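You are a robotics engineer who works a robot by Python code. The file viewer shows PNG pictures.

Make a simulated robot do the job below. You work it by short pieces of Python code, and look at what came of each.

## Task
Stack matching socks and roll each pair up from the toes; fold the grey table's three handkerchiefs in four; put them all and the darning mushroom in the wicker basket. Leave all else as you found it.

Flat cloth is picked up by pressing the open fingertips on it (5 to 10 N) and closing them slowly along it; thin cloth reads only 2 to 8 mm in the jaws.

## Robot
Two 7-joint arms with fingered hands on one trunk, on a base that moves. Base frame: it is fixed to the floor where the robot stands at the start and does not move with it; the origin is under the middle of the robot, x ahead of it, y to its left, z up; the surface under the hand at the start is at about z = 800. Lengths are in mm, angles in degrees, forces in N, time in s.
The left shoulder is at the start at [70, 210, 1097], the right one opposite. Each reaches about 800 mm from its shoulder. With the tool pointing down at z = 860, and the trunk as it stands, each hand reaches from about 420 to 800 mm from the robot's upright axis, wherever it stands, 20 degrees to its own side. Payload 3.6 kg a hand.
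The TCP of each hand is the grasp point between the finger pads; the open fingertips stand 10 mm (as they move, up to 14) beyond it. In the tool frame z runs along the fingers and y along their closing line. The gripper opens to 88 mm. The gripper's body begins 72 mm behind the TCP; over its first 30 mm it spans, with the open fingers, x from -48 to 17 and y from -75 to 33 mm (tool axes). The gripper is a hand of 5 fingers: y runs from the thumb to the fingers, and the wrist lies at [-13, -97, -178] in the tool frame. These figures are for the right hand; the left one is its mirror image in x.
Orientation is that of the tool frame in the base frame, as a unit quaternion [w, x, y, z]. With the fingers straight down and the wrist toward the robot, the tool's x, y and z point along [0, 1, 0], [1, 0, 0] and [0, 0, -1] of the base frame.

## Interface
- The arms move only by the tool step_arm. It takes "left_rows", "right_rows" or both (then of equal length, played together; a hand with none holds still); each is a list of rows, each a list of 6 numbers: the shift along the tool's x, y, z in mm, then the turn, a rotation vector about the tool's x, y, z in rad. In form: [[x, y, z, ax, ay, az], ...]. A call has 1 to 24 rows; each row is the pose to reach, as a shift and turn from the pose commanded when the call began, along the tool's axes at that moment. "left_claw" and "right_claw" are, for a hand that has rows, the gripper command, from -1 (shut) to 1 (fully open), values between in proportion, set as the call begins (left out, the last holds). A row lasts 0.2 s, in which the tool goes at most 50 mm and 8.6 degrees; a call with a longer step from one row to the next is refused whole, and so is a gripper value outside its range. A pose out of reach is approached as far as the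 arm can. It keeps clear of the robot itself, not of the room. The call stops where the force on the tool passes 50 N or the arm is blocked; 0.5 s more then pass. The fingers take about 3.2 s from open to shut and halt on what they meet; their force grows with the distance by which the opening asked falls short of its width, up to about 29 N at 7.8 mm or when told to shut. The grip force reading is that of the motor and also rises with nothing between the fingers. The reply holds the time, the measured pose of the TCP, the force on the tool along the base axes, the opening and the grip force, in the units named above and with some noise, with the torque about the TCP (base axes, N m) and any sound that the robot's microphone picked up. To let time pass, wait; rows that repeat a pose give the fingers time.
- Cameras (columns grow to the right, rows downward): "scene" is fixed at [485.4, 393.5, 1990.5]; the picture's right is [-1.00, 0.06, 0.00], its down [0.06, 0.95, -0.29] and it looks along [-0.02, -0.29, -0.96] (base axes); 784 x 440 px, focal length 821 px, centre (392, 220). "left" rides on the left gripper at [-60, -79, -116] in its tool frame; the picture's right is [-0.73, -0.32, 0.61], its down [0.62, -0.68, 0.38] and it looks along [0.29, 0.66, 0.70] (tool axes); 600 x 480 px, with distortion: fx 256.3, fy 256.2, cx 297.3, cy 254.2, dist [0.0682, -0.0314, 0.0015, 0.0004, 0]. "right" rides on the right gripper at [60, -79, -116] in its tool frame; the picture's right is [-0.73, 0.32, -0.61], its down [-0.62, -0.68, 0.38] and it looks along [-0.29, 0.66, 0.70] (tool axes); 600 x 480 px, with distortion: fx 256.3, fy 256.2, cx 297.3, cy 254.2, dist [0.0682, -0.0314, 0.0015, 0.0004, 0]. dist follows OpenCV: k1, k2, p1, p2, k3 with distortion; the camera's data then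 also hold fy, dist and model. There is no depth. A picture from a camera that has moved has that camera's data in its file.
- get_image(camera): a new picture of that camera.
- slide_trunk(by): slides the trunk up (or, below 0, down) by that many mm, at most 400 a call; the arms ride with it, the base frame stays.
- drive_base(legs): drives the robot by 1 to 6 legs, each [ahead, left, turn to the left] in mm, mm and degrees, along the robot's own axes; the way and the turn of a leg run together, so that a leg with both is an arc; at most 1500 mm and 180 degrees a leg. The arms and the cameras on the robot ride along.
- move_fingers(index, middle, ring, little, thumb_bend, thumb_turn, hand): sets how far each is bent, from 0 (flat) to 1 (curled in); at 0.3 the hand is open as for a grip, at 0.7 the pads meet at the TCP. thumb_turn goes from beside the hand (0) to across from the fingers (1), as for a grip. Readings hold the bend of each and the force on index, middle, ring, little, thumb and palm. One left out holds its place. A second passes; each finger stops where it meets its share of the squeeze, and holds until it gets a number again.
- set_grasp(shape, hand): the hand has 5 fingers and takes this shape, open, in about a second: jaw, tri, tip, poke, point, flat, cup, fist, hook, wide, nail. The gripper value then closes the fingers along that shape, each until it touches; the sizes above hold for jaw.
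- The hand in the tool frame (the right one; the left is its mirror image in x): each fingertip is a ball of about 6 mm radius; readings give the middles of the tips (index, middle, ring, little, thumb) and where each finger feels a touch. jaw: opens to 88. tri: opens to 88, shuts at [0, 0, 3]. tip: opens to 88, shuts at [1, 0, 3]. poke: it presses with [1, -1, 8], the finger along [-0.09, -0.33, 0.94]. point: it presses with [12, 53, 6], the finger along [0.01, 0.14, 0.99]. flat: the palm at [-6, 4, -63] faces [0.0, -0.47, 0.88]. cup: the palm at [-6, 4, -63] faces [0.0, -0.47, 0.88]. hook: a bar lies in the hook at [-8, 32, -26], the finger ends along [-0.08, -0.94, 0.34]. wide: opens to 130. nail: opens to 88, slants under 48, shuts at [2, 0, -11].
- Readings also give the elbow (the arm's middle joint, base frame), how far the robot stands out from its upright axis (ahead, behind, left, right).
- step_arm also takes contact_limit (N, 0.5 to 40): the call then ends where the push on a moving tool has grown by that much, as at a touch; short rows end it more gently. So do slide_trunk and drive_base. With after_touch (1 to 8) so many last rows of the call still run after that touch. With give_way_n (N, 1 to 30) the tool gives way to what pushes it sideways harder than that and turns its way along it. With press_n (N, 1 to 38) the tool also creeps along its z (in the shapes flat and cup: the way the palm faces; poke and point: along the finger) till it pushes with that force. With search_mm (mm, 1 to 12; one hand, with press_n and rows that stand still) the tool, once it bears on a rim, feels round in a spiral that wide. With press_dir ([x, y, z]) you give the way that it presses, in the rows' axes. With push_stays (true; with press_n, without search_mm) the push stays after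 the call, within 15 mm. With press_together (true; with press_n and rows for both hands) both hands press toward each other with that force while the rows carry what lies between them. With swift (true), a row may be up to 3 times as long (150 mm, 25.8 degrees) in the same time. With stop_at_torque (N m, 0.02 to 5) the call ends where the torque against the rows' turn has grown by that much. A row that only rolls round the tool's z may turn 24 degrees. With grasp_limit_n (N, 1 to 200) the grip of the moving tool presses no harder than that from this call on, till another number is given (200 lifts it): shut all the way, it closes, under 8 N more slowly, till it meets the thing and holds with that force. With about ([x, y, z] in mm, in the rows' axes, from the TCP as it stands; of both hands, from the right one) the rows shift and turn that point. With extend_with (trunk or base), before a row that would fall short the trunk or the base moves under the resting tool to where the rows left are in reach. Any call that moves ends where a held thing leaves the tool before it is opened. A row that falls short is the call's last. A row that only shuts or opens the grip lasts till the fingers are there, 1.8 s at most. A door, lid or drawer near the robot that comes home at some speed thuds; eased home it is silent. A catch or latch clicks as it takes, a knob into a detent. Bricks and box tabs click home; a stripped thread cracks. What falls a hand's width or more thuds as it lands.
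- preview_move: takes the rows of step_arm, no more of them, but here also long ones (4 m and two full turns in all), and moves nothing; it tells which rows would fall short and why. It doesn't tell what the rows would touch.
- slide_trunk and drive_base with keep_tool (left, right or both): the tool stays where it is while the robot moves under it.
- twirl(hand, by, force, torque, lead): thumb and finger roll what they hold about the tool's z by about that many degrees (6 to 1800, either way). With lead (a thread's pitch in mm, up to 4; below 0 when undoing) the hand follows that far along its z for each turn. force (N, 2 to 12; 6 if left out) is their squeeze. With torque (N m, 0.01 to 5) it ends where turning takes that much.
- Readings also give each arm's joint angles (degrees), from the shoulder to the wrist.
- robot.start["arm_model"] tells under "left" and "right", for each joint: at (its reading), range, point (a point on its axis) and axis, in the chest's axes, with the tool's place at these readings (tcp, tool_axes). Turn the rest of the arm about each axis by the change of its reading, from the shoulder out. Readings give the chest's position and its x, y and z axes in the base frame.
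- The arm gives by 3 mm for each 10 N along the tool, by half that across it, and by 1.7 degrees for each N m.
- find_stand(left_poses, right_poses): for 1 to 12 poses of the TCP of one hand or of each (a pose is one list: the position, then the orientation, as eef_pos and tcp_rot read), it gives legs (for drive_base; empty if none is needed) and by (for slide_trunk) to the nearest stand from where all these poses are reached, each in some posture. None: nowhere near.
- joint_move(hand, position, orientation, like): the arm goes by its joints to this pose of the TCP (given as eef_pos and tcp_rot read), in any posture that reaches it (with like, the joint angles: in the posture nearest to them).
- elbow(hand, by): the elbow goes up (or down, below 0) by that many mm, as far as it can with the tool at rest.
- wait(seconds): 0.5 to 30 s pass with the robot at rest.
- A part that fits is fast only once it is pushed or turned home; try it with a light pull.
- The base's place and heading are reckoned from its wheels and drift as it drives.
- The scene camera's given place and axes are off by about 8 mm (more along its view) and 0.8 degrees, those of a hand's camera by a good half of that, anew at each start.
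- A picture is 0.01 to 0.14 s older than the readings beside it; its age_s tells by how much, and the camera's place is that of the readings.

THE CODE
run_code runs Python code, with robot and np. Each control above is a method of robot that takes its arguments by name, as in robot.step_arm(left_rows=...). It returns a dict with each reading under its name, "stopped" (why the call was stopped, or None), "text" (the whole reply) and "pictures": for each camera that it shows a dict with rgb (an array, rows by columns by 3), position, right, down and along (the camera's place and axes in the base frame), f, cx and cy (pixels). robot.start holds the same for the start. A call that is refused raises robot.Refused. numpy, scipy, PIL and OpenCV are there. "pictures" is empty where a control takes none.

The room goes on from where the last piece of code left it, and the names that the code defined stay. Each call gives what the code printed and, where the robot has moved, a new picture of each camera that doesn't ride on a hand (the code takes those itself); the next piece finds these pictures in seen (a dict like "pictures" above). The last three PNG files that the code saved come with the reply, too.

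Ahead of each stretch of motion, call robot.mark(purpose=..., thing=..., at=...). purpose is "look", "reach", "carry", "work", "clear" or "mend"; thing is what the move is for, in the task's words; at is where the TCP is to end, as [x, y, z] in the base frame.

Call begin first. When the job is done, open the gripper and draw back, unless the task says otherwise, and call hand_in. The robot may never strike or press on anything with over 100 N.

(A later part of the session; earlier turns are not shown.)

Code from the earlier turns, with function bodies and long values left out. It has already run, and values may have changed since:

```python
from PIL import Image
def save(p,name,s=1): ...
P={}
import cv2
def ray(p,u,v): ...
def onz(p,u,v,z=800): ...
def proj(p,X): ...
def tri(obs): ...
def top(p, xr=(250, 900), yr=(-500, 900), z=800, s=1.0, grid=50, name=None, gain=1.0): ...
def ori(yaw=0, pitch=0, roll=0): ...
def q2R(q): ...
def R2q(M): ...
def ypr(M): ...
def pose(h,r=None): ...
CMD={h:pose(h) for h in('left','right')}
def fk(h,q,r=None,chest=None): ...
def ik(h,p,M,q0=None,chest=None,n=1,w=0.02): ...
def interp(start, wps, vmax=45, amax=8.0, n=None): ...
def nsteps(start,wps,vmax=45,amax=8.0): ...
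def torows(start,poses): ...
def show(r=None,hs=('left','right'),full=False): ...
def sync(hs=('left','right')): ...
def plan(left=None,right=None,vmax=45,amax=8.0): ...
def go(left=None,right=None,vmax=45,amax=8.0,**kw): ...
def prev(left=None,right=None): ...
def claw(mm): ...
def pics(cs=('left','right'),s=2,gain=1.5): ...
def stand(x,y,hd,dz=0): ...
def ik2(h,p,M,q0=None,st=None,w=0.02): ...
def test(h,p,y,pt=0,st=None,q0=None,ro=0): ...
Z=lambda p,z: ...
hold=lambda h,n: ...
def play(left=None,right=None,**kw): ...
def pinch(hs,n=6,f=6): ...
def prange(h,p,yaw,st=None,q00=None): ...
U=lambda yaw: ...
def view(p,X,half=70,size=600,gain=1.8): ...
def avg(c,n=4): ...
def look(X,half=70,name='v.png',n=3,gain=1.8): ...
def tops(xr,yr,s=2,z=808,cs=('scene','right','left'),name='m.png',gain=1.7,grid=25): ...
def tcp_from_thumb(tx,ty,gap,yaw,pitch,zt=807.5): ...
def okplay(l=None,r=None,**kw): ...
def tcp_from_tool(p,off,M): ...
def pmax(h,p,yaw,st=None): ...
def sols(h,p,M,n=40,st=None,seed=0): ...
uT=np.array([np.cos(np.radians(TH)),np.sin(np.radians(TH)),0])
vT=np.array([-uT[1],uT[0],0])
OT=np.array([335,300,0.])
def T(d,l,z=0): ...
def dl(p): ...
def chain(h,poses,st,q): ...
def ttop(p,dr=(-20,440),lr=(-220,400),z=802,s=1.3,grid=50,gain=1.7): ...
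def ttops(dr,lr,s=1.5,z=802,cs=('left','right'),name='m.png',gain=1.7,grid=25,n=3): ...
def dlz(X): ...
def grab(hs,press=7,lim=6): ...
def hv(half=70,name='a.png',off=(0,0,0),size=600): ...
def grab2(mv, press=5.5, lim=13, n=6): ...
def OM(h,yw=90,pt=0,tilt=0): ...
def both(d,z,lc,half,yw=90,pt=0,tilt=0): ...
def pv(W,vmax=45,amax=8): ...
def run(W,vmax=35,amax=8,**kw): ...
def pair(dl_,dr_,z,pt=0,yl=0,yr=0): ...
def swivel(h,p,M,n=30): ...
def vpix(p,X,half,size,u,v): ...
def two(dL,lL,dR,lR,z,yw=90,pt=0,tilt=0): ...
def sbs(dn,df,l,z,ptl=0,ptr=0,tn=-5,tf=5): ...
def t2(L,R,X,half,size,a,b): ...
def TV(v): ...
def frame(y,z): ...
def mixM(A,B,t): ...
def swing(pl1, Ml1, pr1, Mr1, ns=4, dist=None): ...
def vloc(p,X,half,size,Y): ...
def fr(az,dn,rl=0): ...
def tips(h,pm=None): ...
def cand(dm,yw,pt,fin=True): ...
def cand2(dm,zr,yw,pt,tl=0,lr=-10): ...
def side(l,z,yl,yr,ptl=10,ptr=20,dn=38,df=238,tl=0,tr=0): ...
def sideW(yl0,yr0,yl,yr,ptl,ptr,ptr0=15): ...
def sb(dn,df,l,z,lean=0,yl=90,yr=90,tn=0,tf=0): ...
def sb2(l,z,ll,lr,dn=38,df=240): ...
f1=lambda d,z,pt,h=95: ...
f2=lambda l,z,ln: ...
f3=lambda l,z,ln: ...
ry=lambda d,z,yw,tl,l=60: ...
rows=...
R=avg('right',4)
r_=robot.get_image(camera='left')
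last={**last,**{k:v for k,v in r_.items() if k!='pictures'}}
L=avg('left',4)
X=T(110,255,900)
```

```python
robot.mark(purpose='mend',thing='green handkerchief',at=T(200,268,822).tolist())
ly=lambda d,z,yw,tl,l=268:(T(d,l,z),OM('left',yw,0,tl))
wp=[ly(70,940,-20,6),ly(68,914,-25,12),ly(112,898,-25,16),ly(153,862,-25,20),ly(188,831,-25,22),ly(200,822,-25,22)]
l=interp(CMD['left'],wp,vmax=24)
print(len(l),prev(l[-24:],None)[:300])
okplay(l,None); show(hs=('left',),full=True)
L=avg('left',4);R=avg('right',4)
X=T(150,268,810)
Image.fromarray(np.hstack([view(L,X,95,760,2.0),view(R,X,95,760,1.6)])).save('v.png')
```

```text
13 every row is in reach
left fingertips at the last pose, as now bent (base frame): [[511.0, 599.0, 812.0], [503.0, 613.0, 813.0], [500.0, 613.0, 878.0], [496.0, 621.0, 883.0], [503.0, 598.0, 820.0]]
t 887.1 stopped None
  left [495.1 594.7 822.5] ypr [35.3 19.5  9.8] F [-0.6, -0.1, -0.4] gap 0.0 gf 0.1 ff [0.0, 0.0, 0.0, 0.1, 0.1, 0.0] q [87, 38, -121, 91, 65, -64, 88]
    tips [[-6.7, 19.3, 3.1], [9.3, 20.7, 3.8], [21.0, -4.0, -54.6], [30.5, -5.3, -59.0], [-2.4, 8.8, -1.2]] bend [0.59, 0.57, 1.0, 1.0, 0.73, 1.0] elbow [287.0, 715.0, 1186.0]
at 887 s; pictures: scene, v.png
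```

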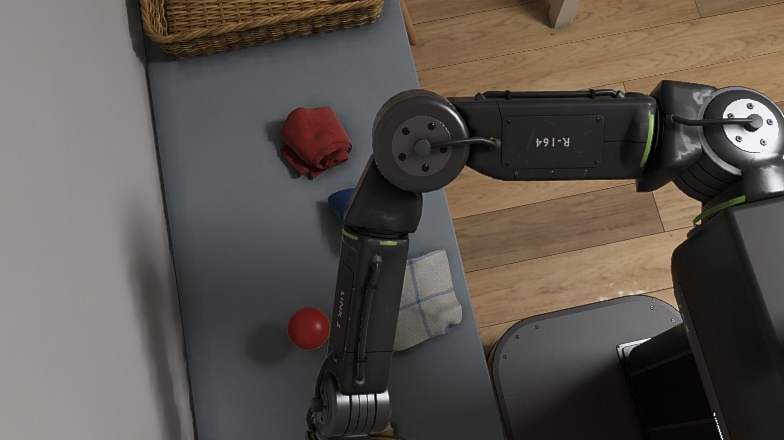

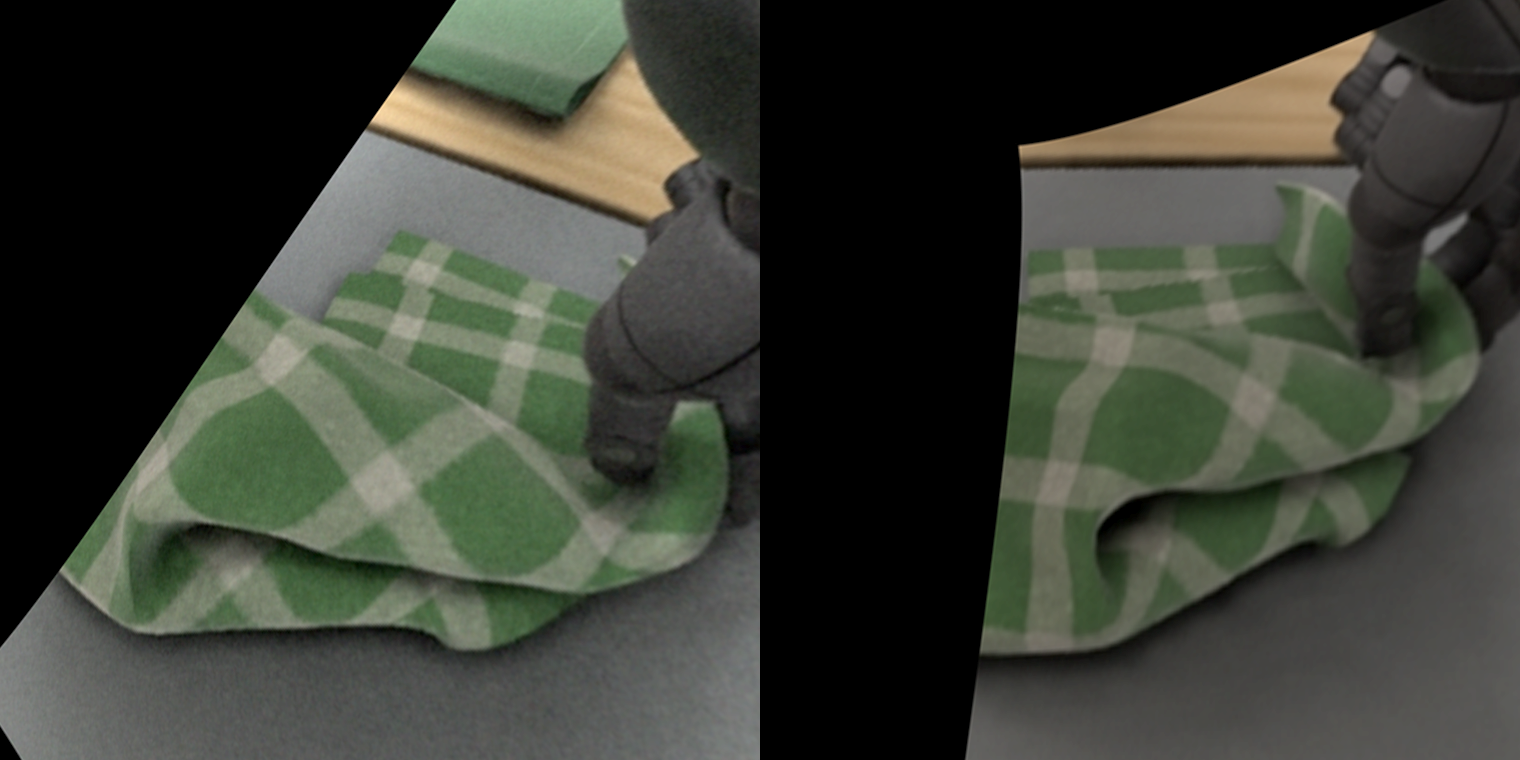

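```python
rows=[ly(200,822,-25,22),ly(201,824,-25,21),ly(204,827,-25,19),ly(208,834,-24,16),ly(210,852,-20,12),ly(203,878,-14,7),ly(190,903,-7,3)]
okplay(rows,None,lc=claw(36)); show(hs=('left',),full=True)
L=avg('left',4);R=avg('right',4)
X=T(140,255,810)
Image.fromarray(np.hstack([view(L,X,105,760,2.0),view(R,X,105,760,1.6)])).save('v.png')
ttops((20,260),(140,370),s=3.2,z=808,gain=1.8,n=0)
```

```text
t 889.1 stopped None
  left [483.8 592.9 902.6] ypr [15.1  2.9  0.2] F [0.2, -0.1, -0.7] gap 36.5 gf 0.0 ff [0.0, 0.1, 0.0, 0.0, 0.0, 0.0] q [97, 55, -124, 117, 41, -57, 89]
    tips [[-7.2, 23.8, 2.9], [7.8, 24.0, 3.7], [21.2, -6.0, -47.9], [31.5, -7.0, -52.1], [-0.1, -24.9, 2.1]] bend [0.54, 0.54, 0.95, 0.96, 0.52, 1.0] elbow [219.0, 773.0, 1221.0]
at 889 s; pictures: scene, v.png, m.png
```

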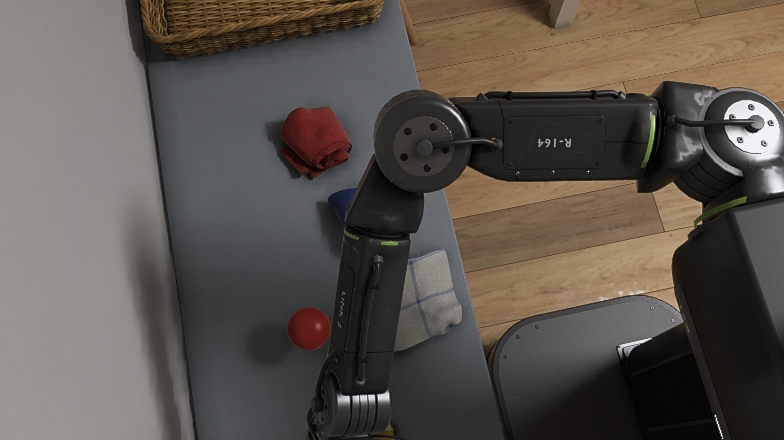

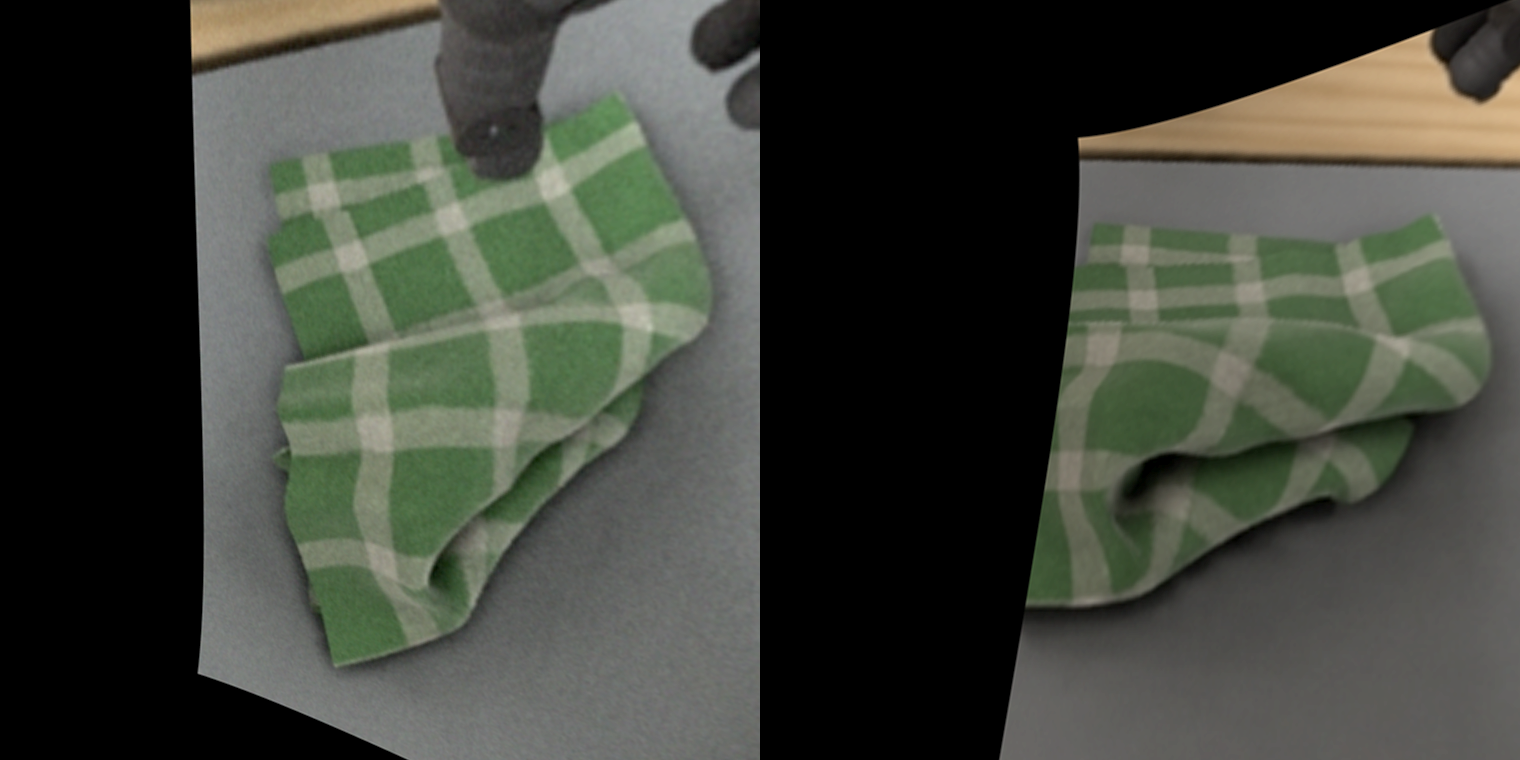

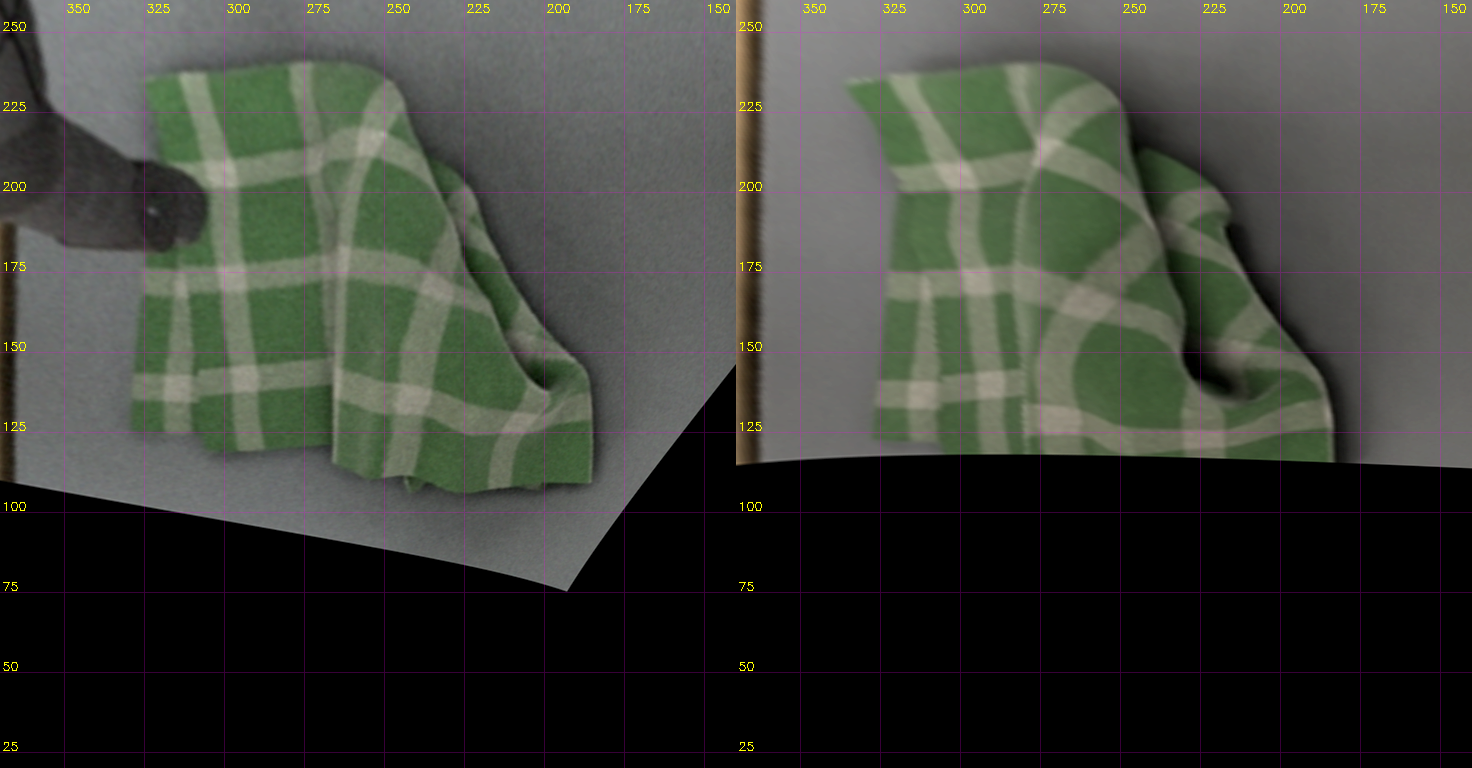

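```python
W=[((T(205,165,905),OM('left',-25,5)),(T(160,-5,905),OM('right',55,-5))),((T(222,50,895),OM('left',-50,8)),(T(80,-70,895),OM('right',62,-10)))]
print(pv(W))
for yw in(-70,-85,-100):
  for pt in (0,12): print(yw,pt,pv(W+[((T(226,18,825),OM('left',yw,pt)),W[1][1])]))
robot.mark(purpose='mend',thing='yellow handkerchief',at=T(226,18,825).tolist())
run(W,vmax=42,lc=claw(28),rc=claw(24)); show()
L=avg('left',6);R=avg('right',6)
X=T(220,18,822)
Image.fromarray(np.hstack([view(L,X,60,760,2.0),view(R,X,60,760,1.6)])).save('v.png')
print(dlz(L['position']),dlz(R['position']))
```

```text
['every row is in reach']
-70 0 ['every row is in reach']
-70 12 ['every row is in reach']
-85 0 ['left hand would fall short: row 12 (row 12: joint 2, 3, 6 at its end (1 is at the shoulder); short by 8.0 mm and 4.0 degrees; no clear posture reaches the last pose from ']
-85 12 ['every row is in reach']
-100 0 ['left hand would fall short: row 13, 14 (row 13: joint 2, 3, 6 at its end (1 is at the shoulder); short by 11.0 mm and 7.0 degrees; no clear posture reaches the last pose ']
-100 12 ['every row is in reach']
t 891.8 stopped None
  left [546.8 381.3 894.9] ypr [58.6  8.1  0.2] F [0.4, 0.2, -0.6] gap 30.0 gf 0.1 ff [0.1, 0.0, 0.1, 0.0, 0.0, 0.1] q [96, 3, -123, 82, 78, -77, 134]
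  right [424.2 242.  894.7] ypr [ 70.2 -10.2   0.2] F [0.2, -0.4, -0.1] gap 23.9 gf 0.0 ff [0.1, 0.0, 0.0, 0.1, 0.1, 0.0] q [92, 58, -128, 128, 31, -18, 43]
[ 228.5  -36.  1021.1] [ -19.3 -128.8  995.9]
at 892 s; pictures: scene, v.png
```

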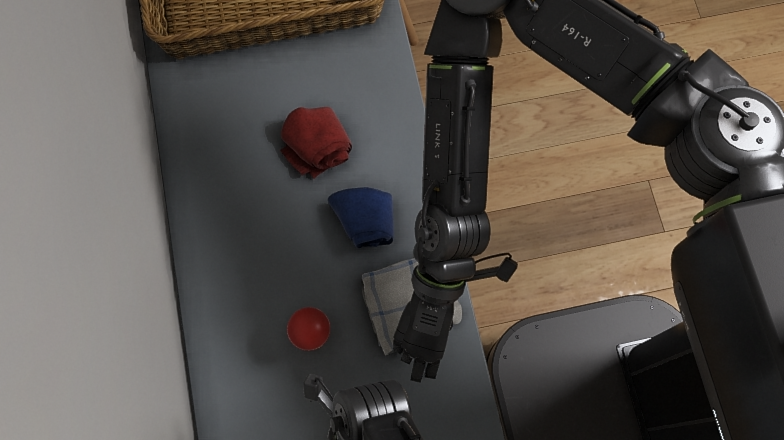

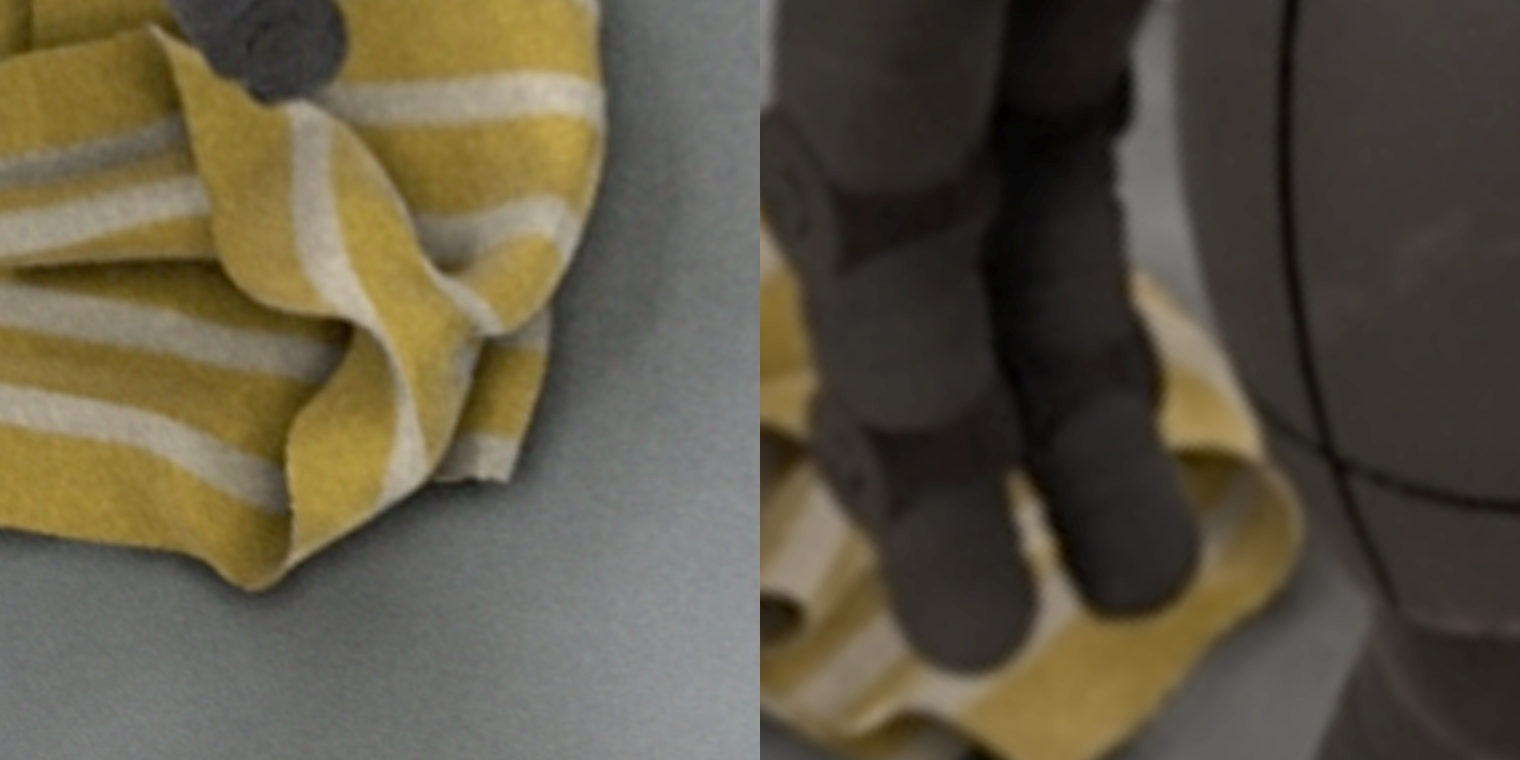

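```python
oR=np.array([562.5,393.4,900.7])+ori(50.6,2,1.9)@np.array([60,-79,-116.])
oL0=np.array([406.0,568.6,965.2])+ori(8.4,5,-0.1)@np.array([-60,-79,-116.])
def rays(rs):
    A=np.zeros((3,3));b=np.zeros(3);Ms=[]
    for o,q in rs:
        d=q-o; d/=np.linalg.norm(d); M=np.eye(3)-np.outer(d,d); A+=M;b+=M@o;Ms.append((o,M))
    X=np.linalg.solve(A,b); return dlz(X),[round(float(np.linalg.norm(M@(X-o))),1) for o,M in Ms]
def nowL(u,v): return (np.array(L['position']),onz(L,*vpix(L,X,60,760,u,v),808))
print(dlz(oR),dlz(oL0))
for n_,uv,q in [('cusp',(350,325),(218,19)),('edge fold',(255,590),(210,-20)),('edge2',(290,430),(211,3)),('edge L1',(240,280),(196,28)),('L1 kink',(150,25),(174,75)),('stripe1 top',(415,470),(232,2)),('stripe2',(492,330),(245,24)),('low corner',(510,478),(243,4))]:
    print(n_,rays([nowL(*uv),(oR,T(*q,808))]))
```

```text
[ 145.6   50.5 1021.3] [  40.9  195.5 1087.7]
cusp (array([212.9,  23.1, 827.5]), [2.0, 2.0])
edge fold (array([206.5, -16.9, 818.5]), [0.5, 0.5])
edge2 (array([207. ,   6.9, 823.2]), [0.8, 0.8])
edge L1 (array([194. ,  30.3, 821. ]), [1.4, 1.4])
L1 kink (array([171.9,  73.2, 823.4]), [0.0, 0.0])
stripe1 top (array([227.5,   4.8, 819.6]), [0.3, 0.3])
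stripe2 (array([236. ,  26.7, 828. ]), [0.4, 0.4])
low corner (array([241.8,   6.2, 813.4]), [1.6, 1.6])
at 892 s; pictures: none, as the robot has not moved
```

```python
Ml=OM('left',-74,3); Rv=(T(70,-45,900),OM('right',80,-25))
W=[((T(224,25,855),Ml),Rv),((T(224,21,817),Ml),Rv)]
print(pv(W)); run(W,vmax=22,lc=claw(27))
grab2({'left':(0,0,0)},press=5,lim=10.5,n=2); show(hs=('left',),full=True)
okplay(interp(CMD['left'],[(T(224,22,830),Ml),(T(224,32,880),OM('left',-62,5))],n=[1,3]),None,grasp_limit_n=9); show(hs=('left',),full=True)
L=avg('left',5);R=avg('right',5)
X=T(210,40,840)
Image.fromarray(np.hstack([view(L,X,85,760,2.0),view(R,X,85,760,1.6)])).save('v.png')
```

```text
['every row is in reach']
[('left', 812.5, 3.9)]
t 898.6 stopped None
  left [553.6 353.8 812.9] ypr [82.3  3.  -0.2] F [-0.6, -1.0, 4.2] gap 0.0 gf 10.1 ff [0.0, 0.1, 0.1, 0.0, 0.0, 0.0] q [83, -16, -135, 50, 91, -80, 145]
    tips [[-9.0, -0.8, 3.7], [5.1, 5.1, 4.3], [21.5, -5.4, -54.0], [31.1, -4.7, -59.0], [0.9, -6.9, 4.2]] bend [0.7, 0.7, 1.0, 1.0, 0.7, 1.0] elbow [358.0, 445.0, 1160.0]
t 900.3 stopped None
  left [551.5 364.6 880.4] ypr [70.5  5.1  0.4] F [-0.4, 0.5, -0.8] gap 0.0 gf 9.5 ff [0.0, 0.1, 0.0, 0.1, 0.0, 0.1] q [94, -5, -126, 72, 84, -81, 141]
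    tips [[-9.0, 0.3, 3.4], [9.5, 3.3, 5.1], [21.0, -2.6, -55.7], [31.1, -4.7, -59.0], [1.3, -6.1, 4.6]] bend [0.7, 0.7, 1.0, 1.0, 0.23, 1.0] elbow [370.0, 501.0, 1219.0]
at 902 s; pictures: scene, v.png
```

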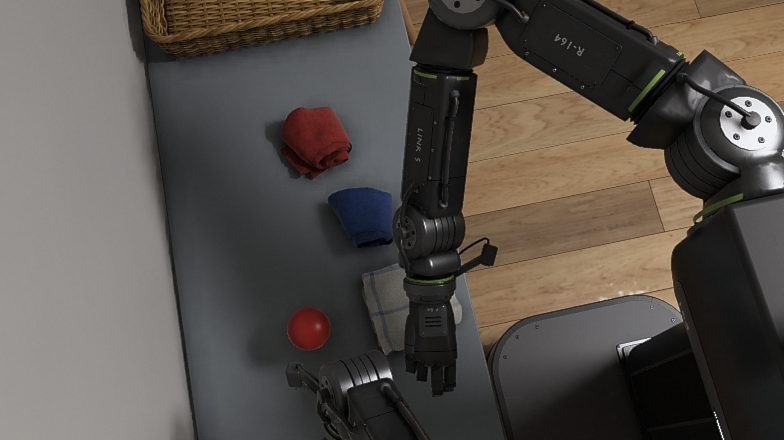

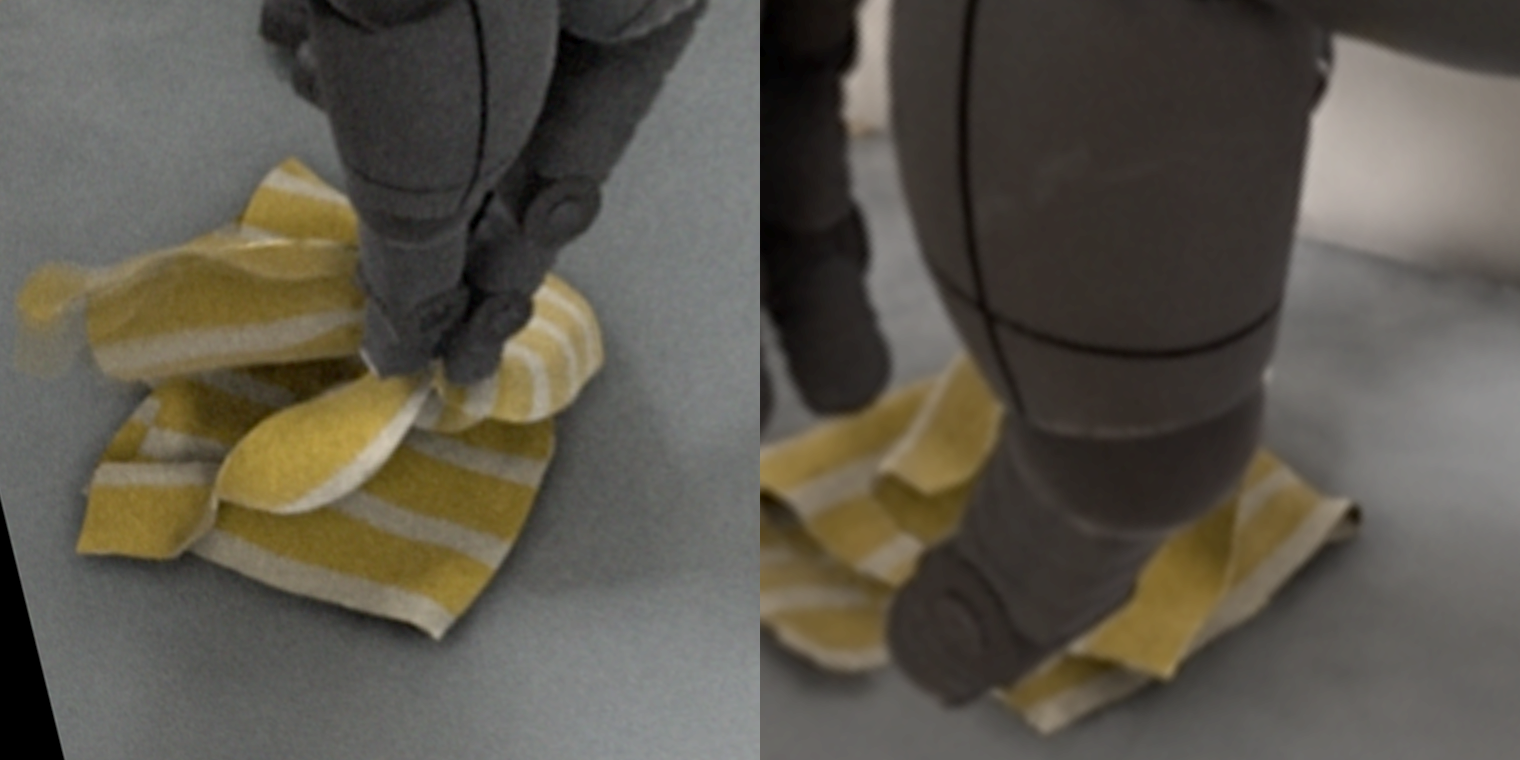

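```python
W=[((T(205,110,912),OM('left',-35,5)),(T(110,-40,895),OM('right',55,-12))),((T(222,185,890),OM('left',0,5)),(T(215,15,870),OM('right',10,2)))]
print(pv(W)); 
robot.mark(purpose='mend',thing='yellow handkerchief',at=T(232,22,812).tolist())
run(W,vmax=28,rc=claw(28)); show()
ttops((70,300),(-40,240),s=2.7,z=808,gain=1.7)
R=P['right'];L=P['left']
X=T(220,40,812)
Image.fromarray(np.hstack([view(L,X,70,760,2.0),view(R,X,70,760,1.6)])).save('v.png')
```

```text
['every row is in reach']
t 905.0 stopped None
  left [528.9 515.7 889.5] ypr [ 8.2  4.8 -0.1] F [-0.8, 0.3, -0.5] gap 0.0 gf 8.8 ff [0.1, 0.0, 0.0, 0.1, 0.0, 0.0] q [97, 38, -125, 106, 48, -52, 90]
  right [545.4 346.6 869.5] ypr [18.5  2.   0.2] F [0.3, 0.5, 0.3] gap 27.4 gf 0.0 ff [0.0, 0.1, 0.1, 0.0, 0.1, 0.0] q [71, 26, -96, 100, 35, -67, 77]
at 905 s; pictures: scene, m.png, v.png
```

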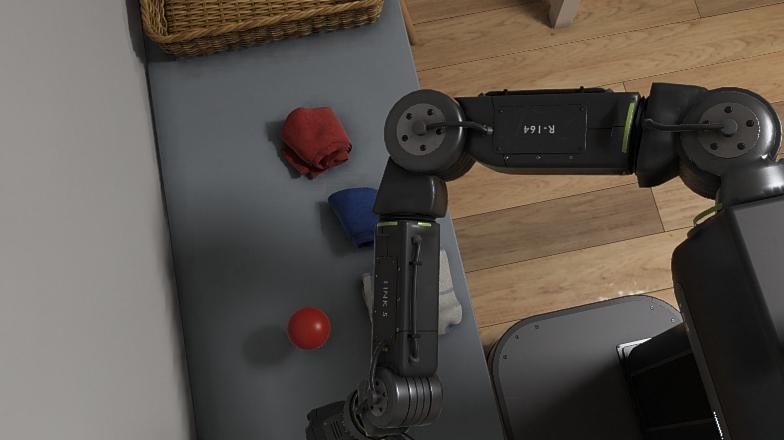

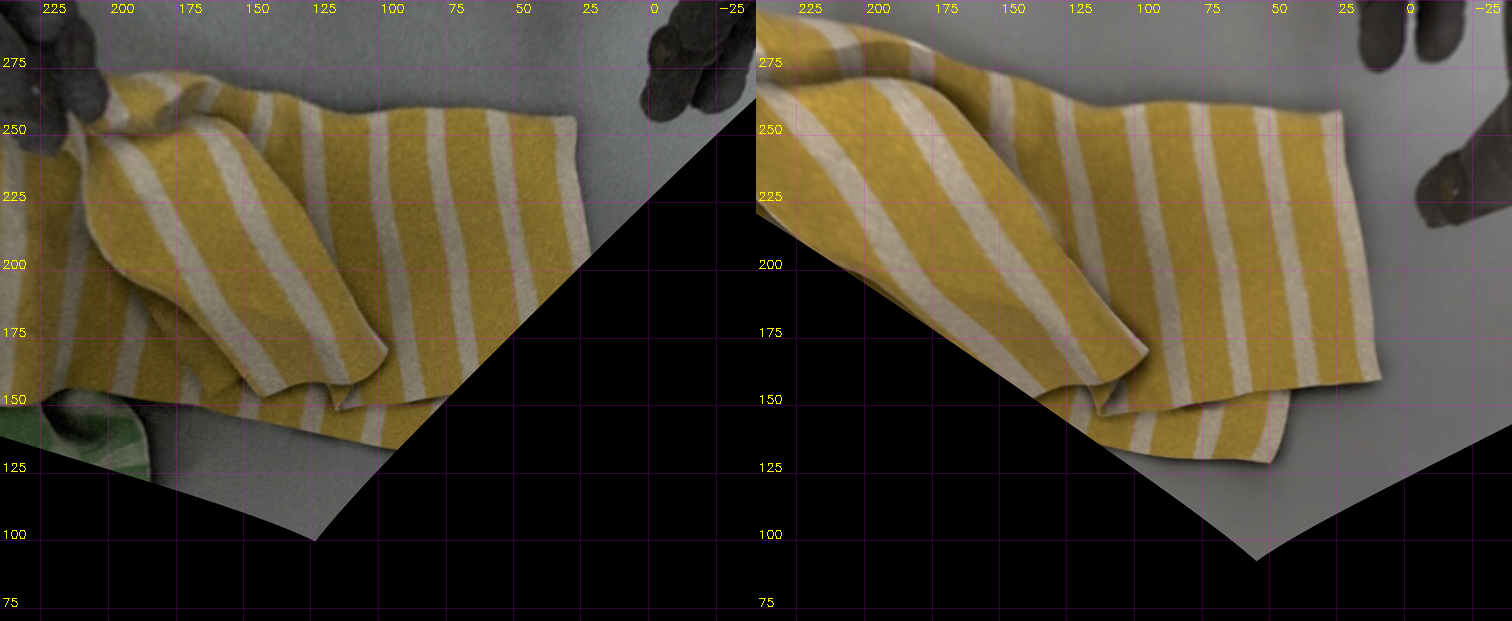

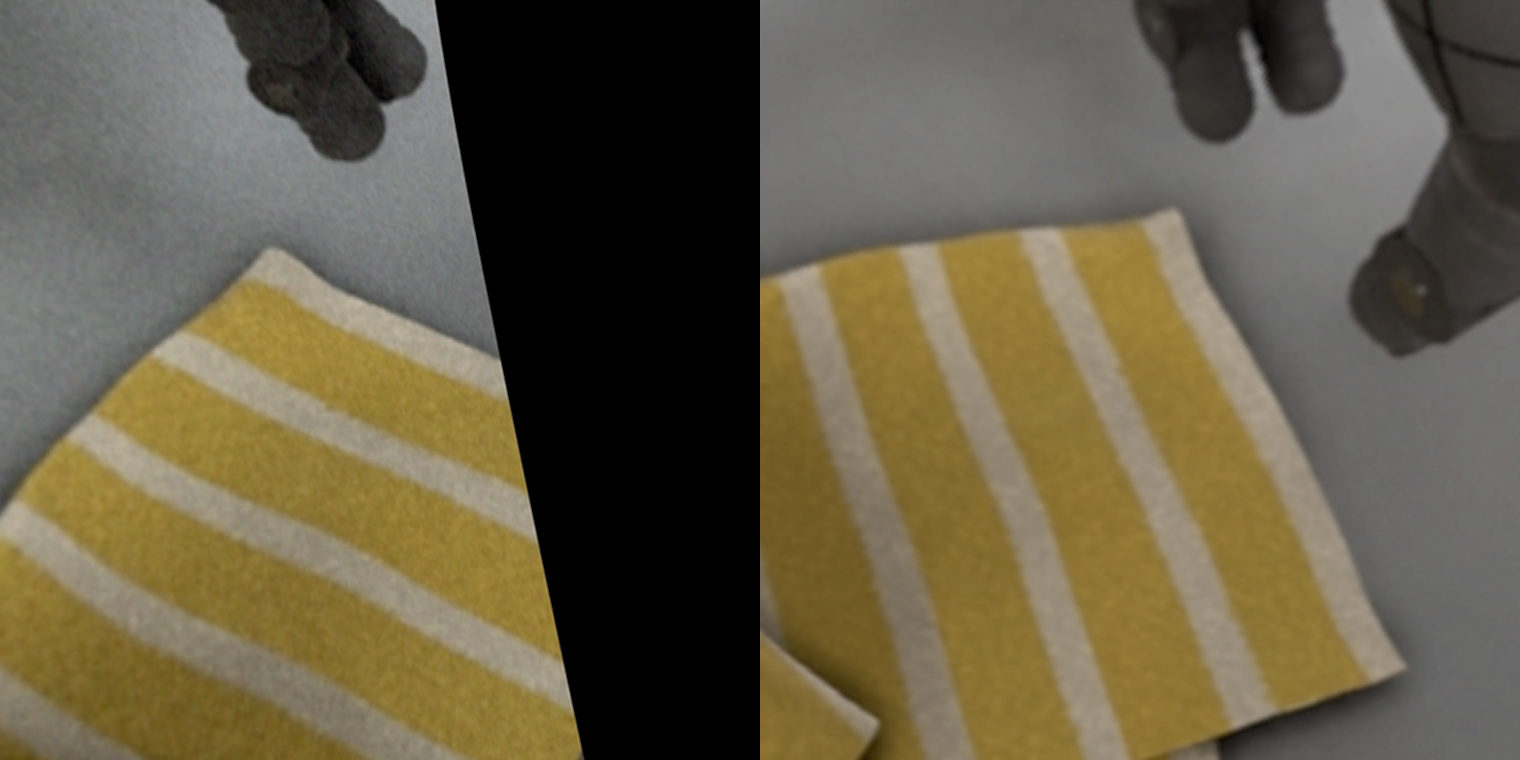

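```python
for n_,a,b in [('corner',(272,248),(415,210)),('s1',(165,340),(280,230)),('s2',(85,425),(160,246)),('s3',(10,515),(42,270)),('edge',(330,290),(445,290)),('edge2',(500,360),(530,430))]:
    print(n_,t2(L,R,X,70,760,a,b))
```

```text
corner (array([260.7,  23.6, 802.5]), [1.6, 1.6])
s1 (array([265.9,  51.8, 797.5]), [1.3, 1.3])
s2 (array([262.2,  76.9, 804.4]), [1.6, 1.6])
s3 (array([256.8,  99.4, 811.4]), [1.5, 1.5])
edge (array([249.6,  18.7, 788.5]), [0.4, 0.4])
edge2 (array([211.1,  11.5, 791.3]), [1.5, 1.5])
at 905 s; pictures: none, as the robot has not moved
```

```python
Mr=OM('right',5,4)
okplay(None,interp(CMD['right'],[(T(252,44,840),Mr),(T(253,44,815),Mr)],vmax=22),rc=claw(25))
grab2({'right':tuple(TV((-14,0,0)))},press=5.5,lim=10.5,n=3); show(hs=('right',),full=True)
W=[((T(222,190,892),OM('left',0,5)),(T(238,42,828),Mr)),((T(224,200,900),OM('left',0,3)),(T(234,35,865),OM('right',3,3)))]
run(W,vmax=22,grasp_limit_n=9); show()
hv(70,off=(0,0,-25),size=700)
```

```text
[('right', 811.0, 2.4)]
t 909.3 stopped None
  right [565.2 378.  811.4] ypr [13.3  3.7 -0.1] F [0.9, 1.7, 6.1] gap 0.0 gf 10.6 ff [0.0, 3.9, 0.0, 0.1, 0.0, 0.1] q [66, 16, -97, 82, 34, -64, 79]
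    tips [[6.9, 2.9, 3.8], [-7.7, 2.0, 5.5], [-21.0, -5.2, -48.2], [-31.2, -7.1, -53.6], [0.0, -7.1, 4.4]] bend [0.7, 0.71, 0.96, 0.97, 0.7, 1.0] elbow [404.0, 79.0, 1087.0]
t 910.8 stopped None
  left [526.9 530.6 899.7] ypr [ 8.7  2.9 -0.2] F [-0.5, -0.4, -1.4] gap 0.0 gf 9.1 ff [0.0, 0.1, 0.0, 0.0, 0.1, 0.0] q [98, 41, -125, 109, 45, -52, 90]
  right [560.9 369.4 865.4] ypr [11.3  3.3 -0. ] F [0.2, 0.6, 0.4] gap 0.0 gf 8.8 ff [0.0, 0.0, 0.0, 0.0, 0.0, 0.0] q [70, 20, -94, 91, 36, -72, 80]
at 911 s; pictures: scene, a.png
```

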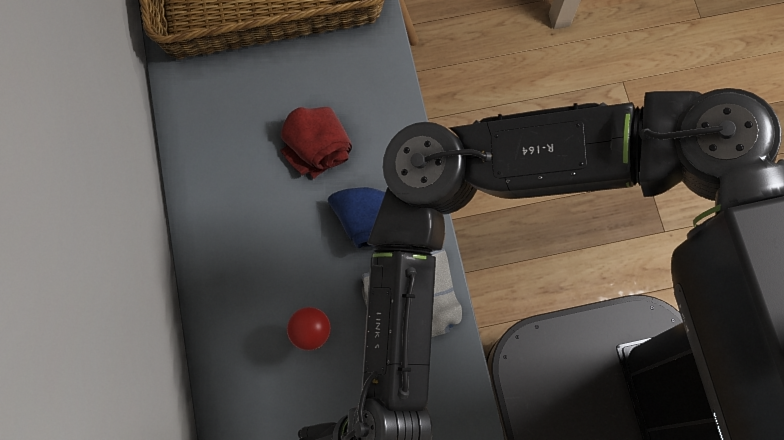

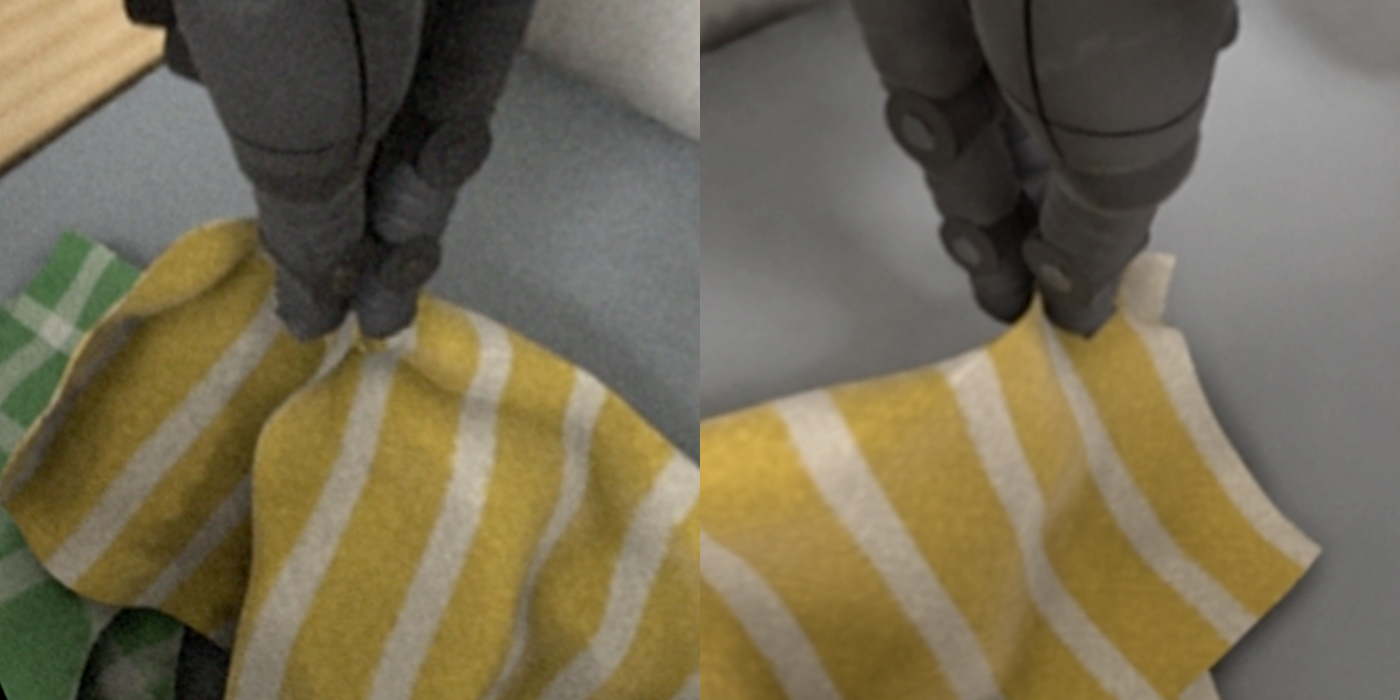

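```python
g1=lambda d,z,pt,h=92,c=62: pair((d,c+h),(d,c-h),z,pt,0,0)
run([g1(235,935,2,86,95),g1(240,975,0,91,64)],vmax=25); show()
hv(120,off=(0,0,-65),size=750)
```

```text
t 912.7 stopped None
  left [550.2 487.2 975.8] ypr [8.2 0.1 0.1] F [-0.6, -0.4, -0.6] gap 0.0 gf 8.1 ff [0.0, 0.0, 0.1, 0.0, 0.0, 0.1] q [105, 36, -120, 110, 54, -59, 89]
  right [577.1 307.9 975.3] ypr [ 8.5  0.1 -0.1] F [0.0, 1.0, 0.4] gap 0.0 gf 8.9 ff [0.1, 0.1, 0.0, 0.0, 0.0, 0.1] q [93, 31, -104, 106, 51, -71, 86]
at 913 s; pictures: scene, a.png
```

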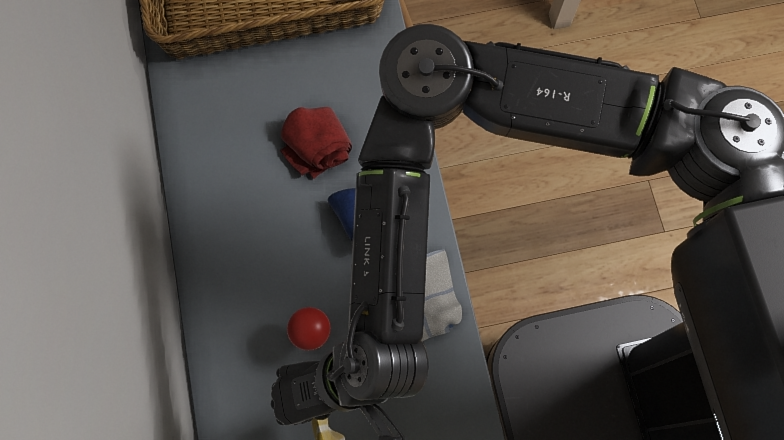

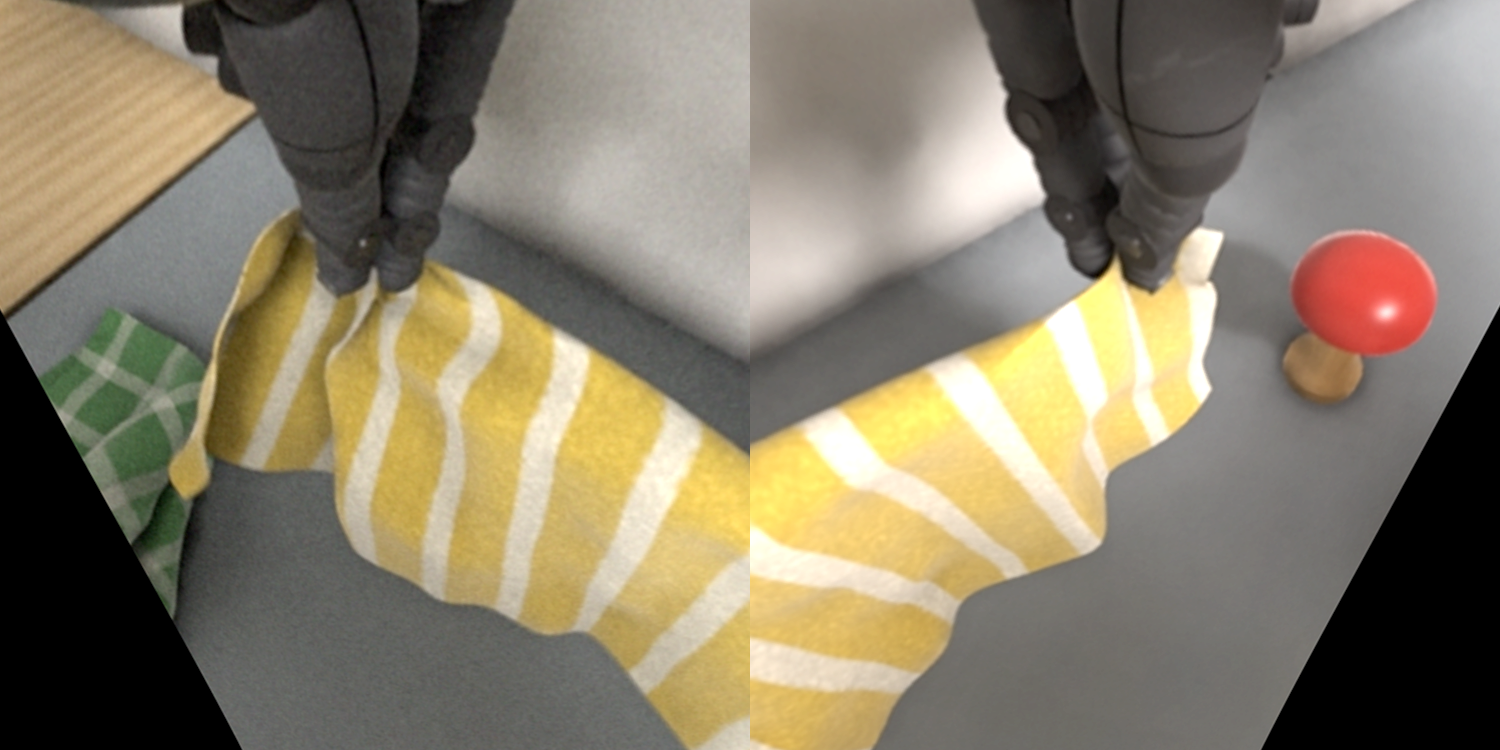

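```python
def vplane(p,d,lr,zr,s=3,gain=1.4,grid=25):
    ls=np.arange(lr[1],lr[0],-1/s); zs=np.arange(zr[1],zr[0],-1/s)
    Lg,Zg=np.meshgrid(ls,zs)
    Xg=OT+d*uT+Lg[...,None]*vT+Zg[...,None]*np.array([0,0,1.])
    uv=proj(p,Xg).astype(np.float32)
    im=cv2.remap(p['rgb'],uv[...,0],uv[...,1],cv2.INTER_CUBIC)
    im=np.ascontiguousarray((255*np.clip(im/255.*gain,0,1)**0.85).astype(np.uint8)); ov=im.copy()
    for z in range(int(np.ceil(zr[0]/grid)*grid),zr[1]+1,grid):
        r=int((zr[1]-z)*s); cv2.line(ov,(0,r),(im.shape[1],r),(255,0,255),1); cv2.putText(im,str(z),(2,r-2),0,0.4,(0,255,255),1)
    for l in range(int(np.ceil(lr[0]/grid)*grid),lr[1]+1,grid):
        c=int((lr[1]-l)*s); cv2.line(ov,(c,0),(c,im.shape[0]),(255,0,255),1); cv2.putText(im,str(l),(c+2,12),0,0.4,(0,255,255),1)
    return cv2.addWeighted(ov,0.2,im,0.8,0)
L=avg('left',6);R=avg('right',6)
Image.fromarray(np.vstack([vplane(L,238,(-80,230),(810,1000),2.6),vplane(R,238,(-80,230),(810,1000),2.6,1.1)])).save('m.png')
X=CMD['left'][0]+np.array([0,0,-30])
Image.fromarray(view(L,X,55,800,1.4)).save('v.png')
```

```text
at 913 s; pictures: m.png, v.png
```

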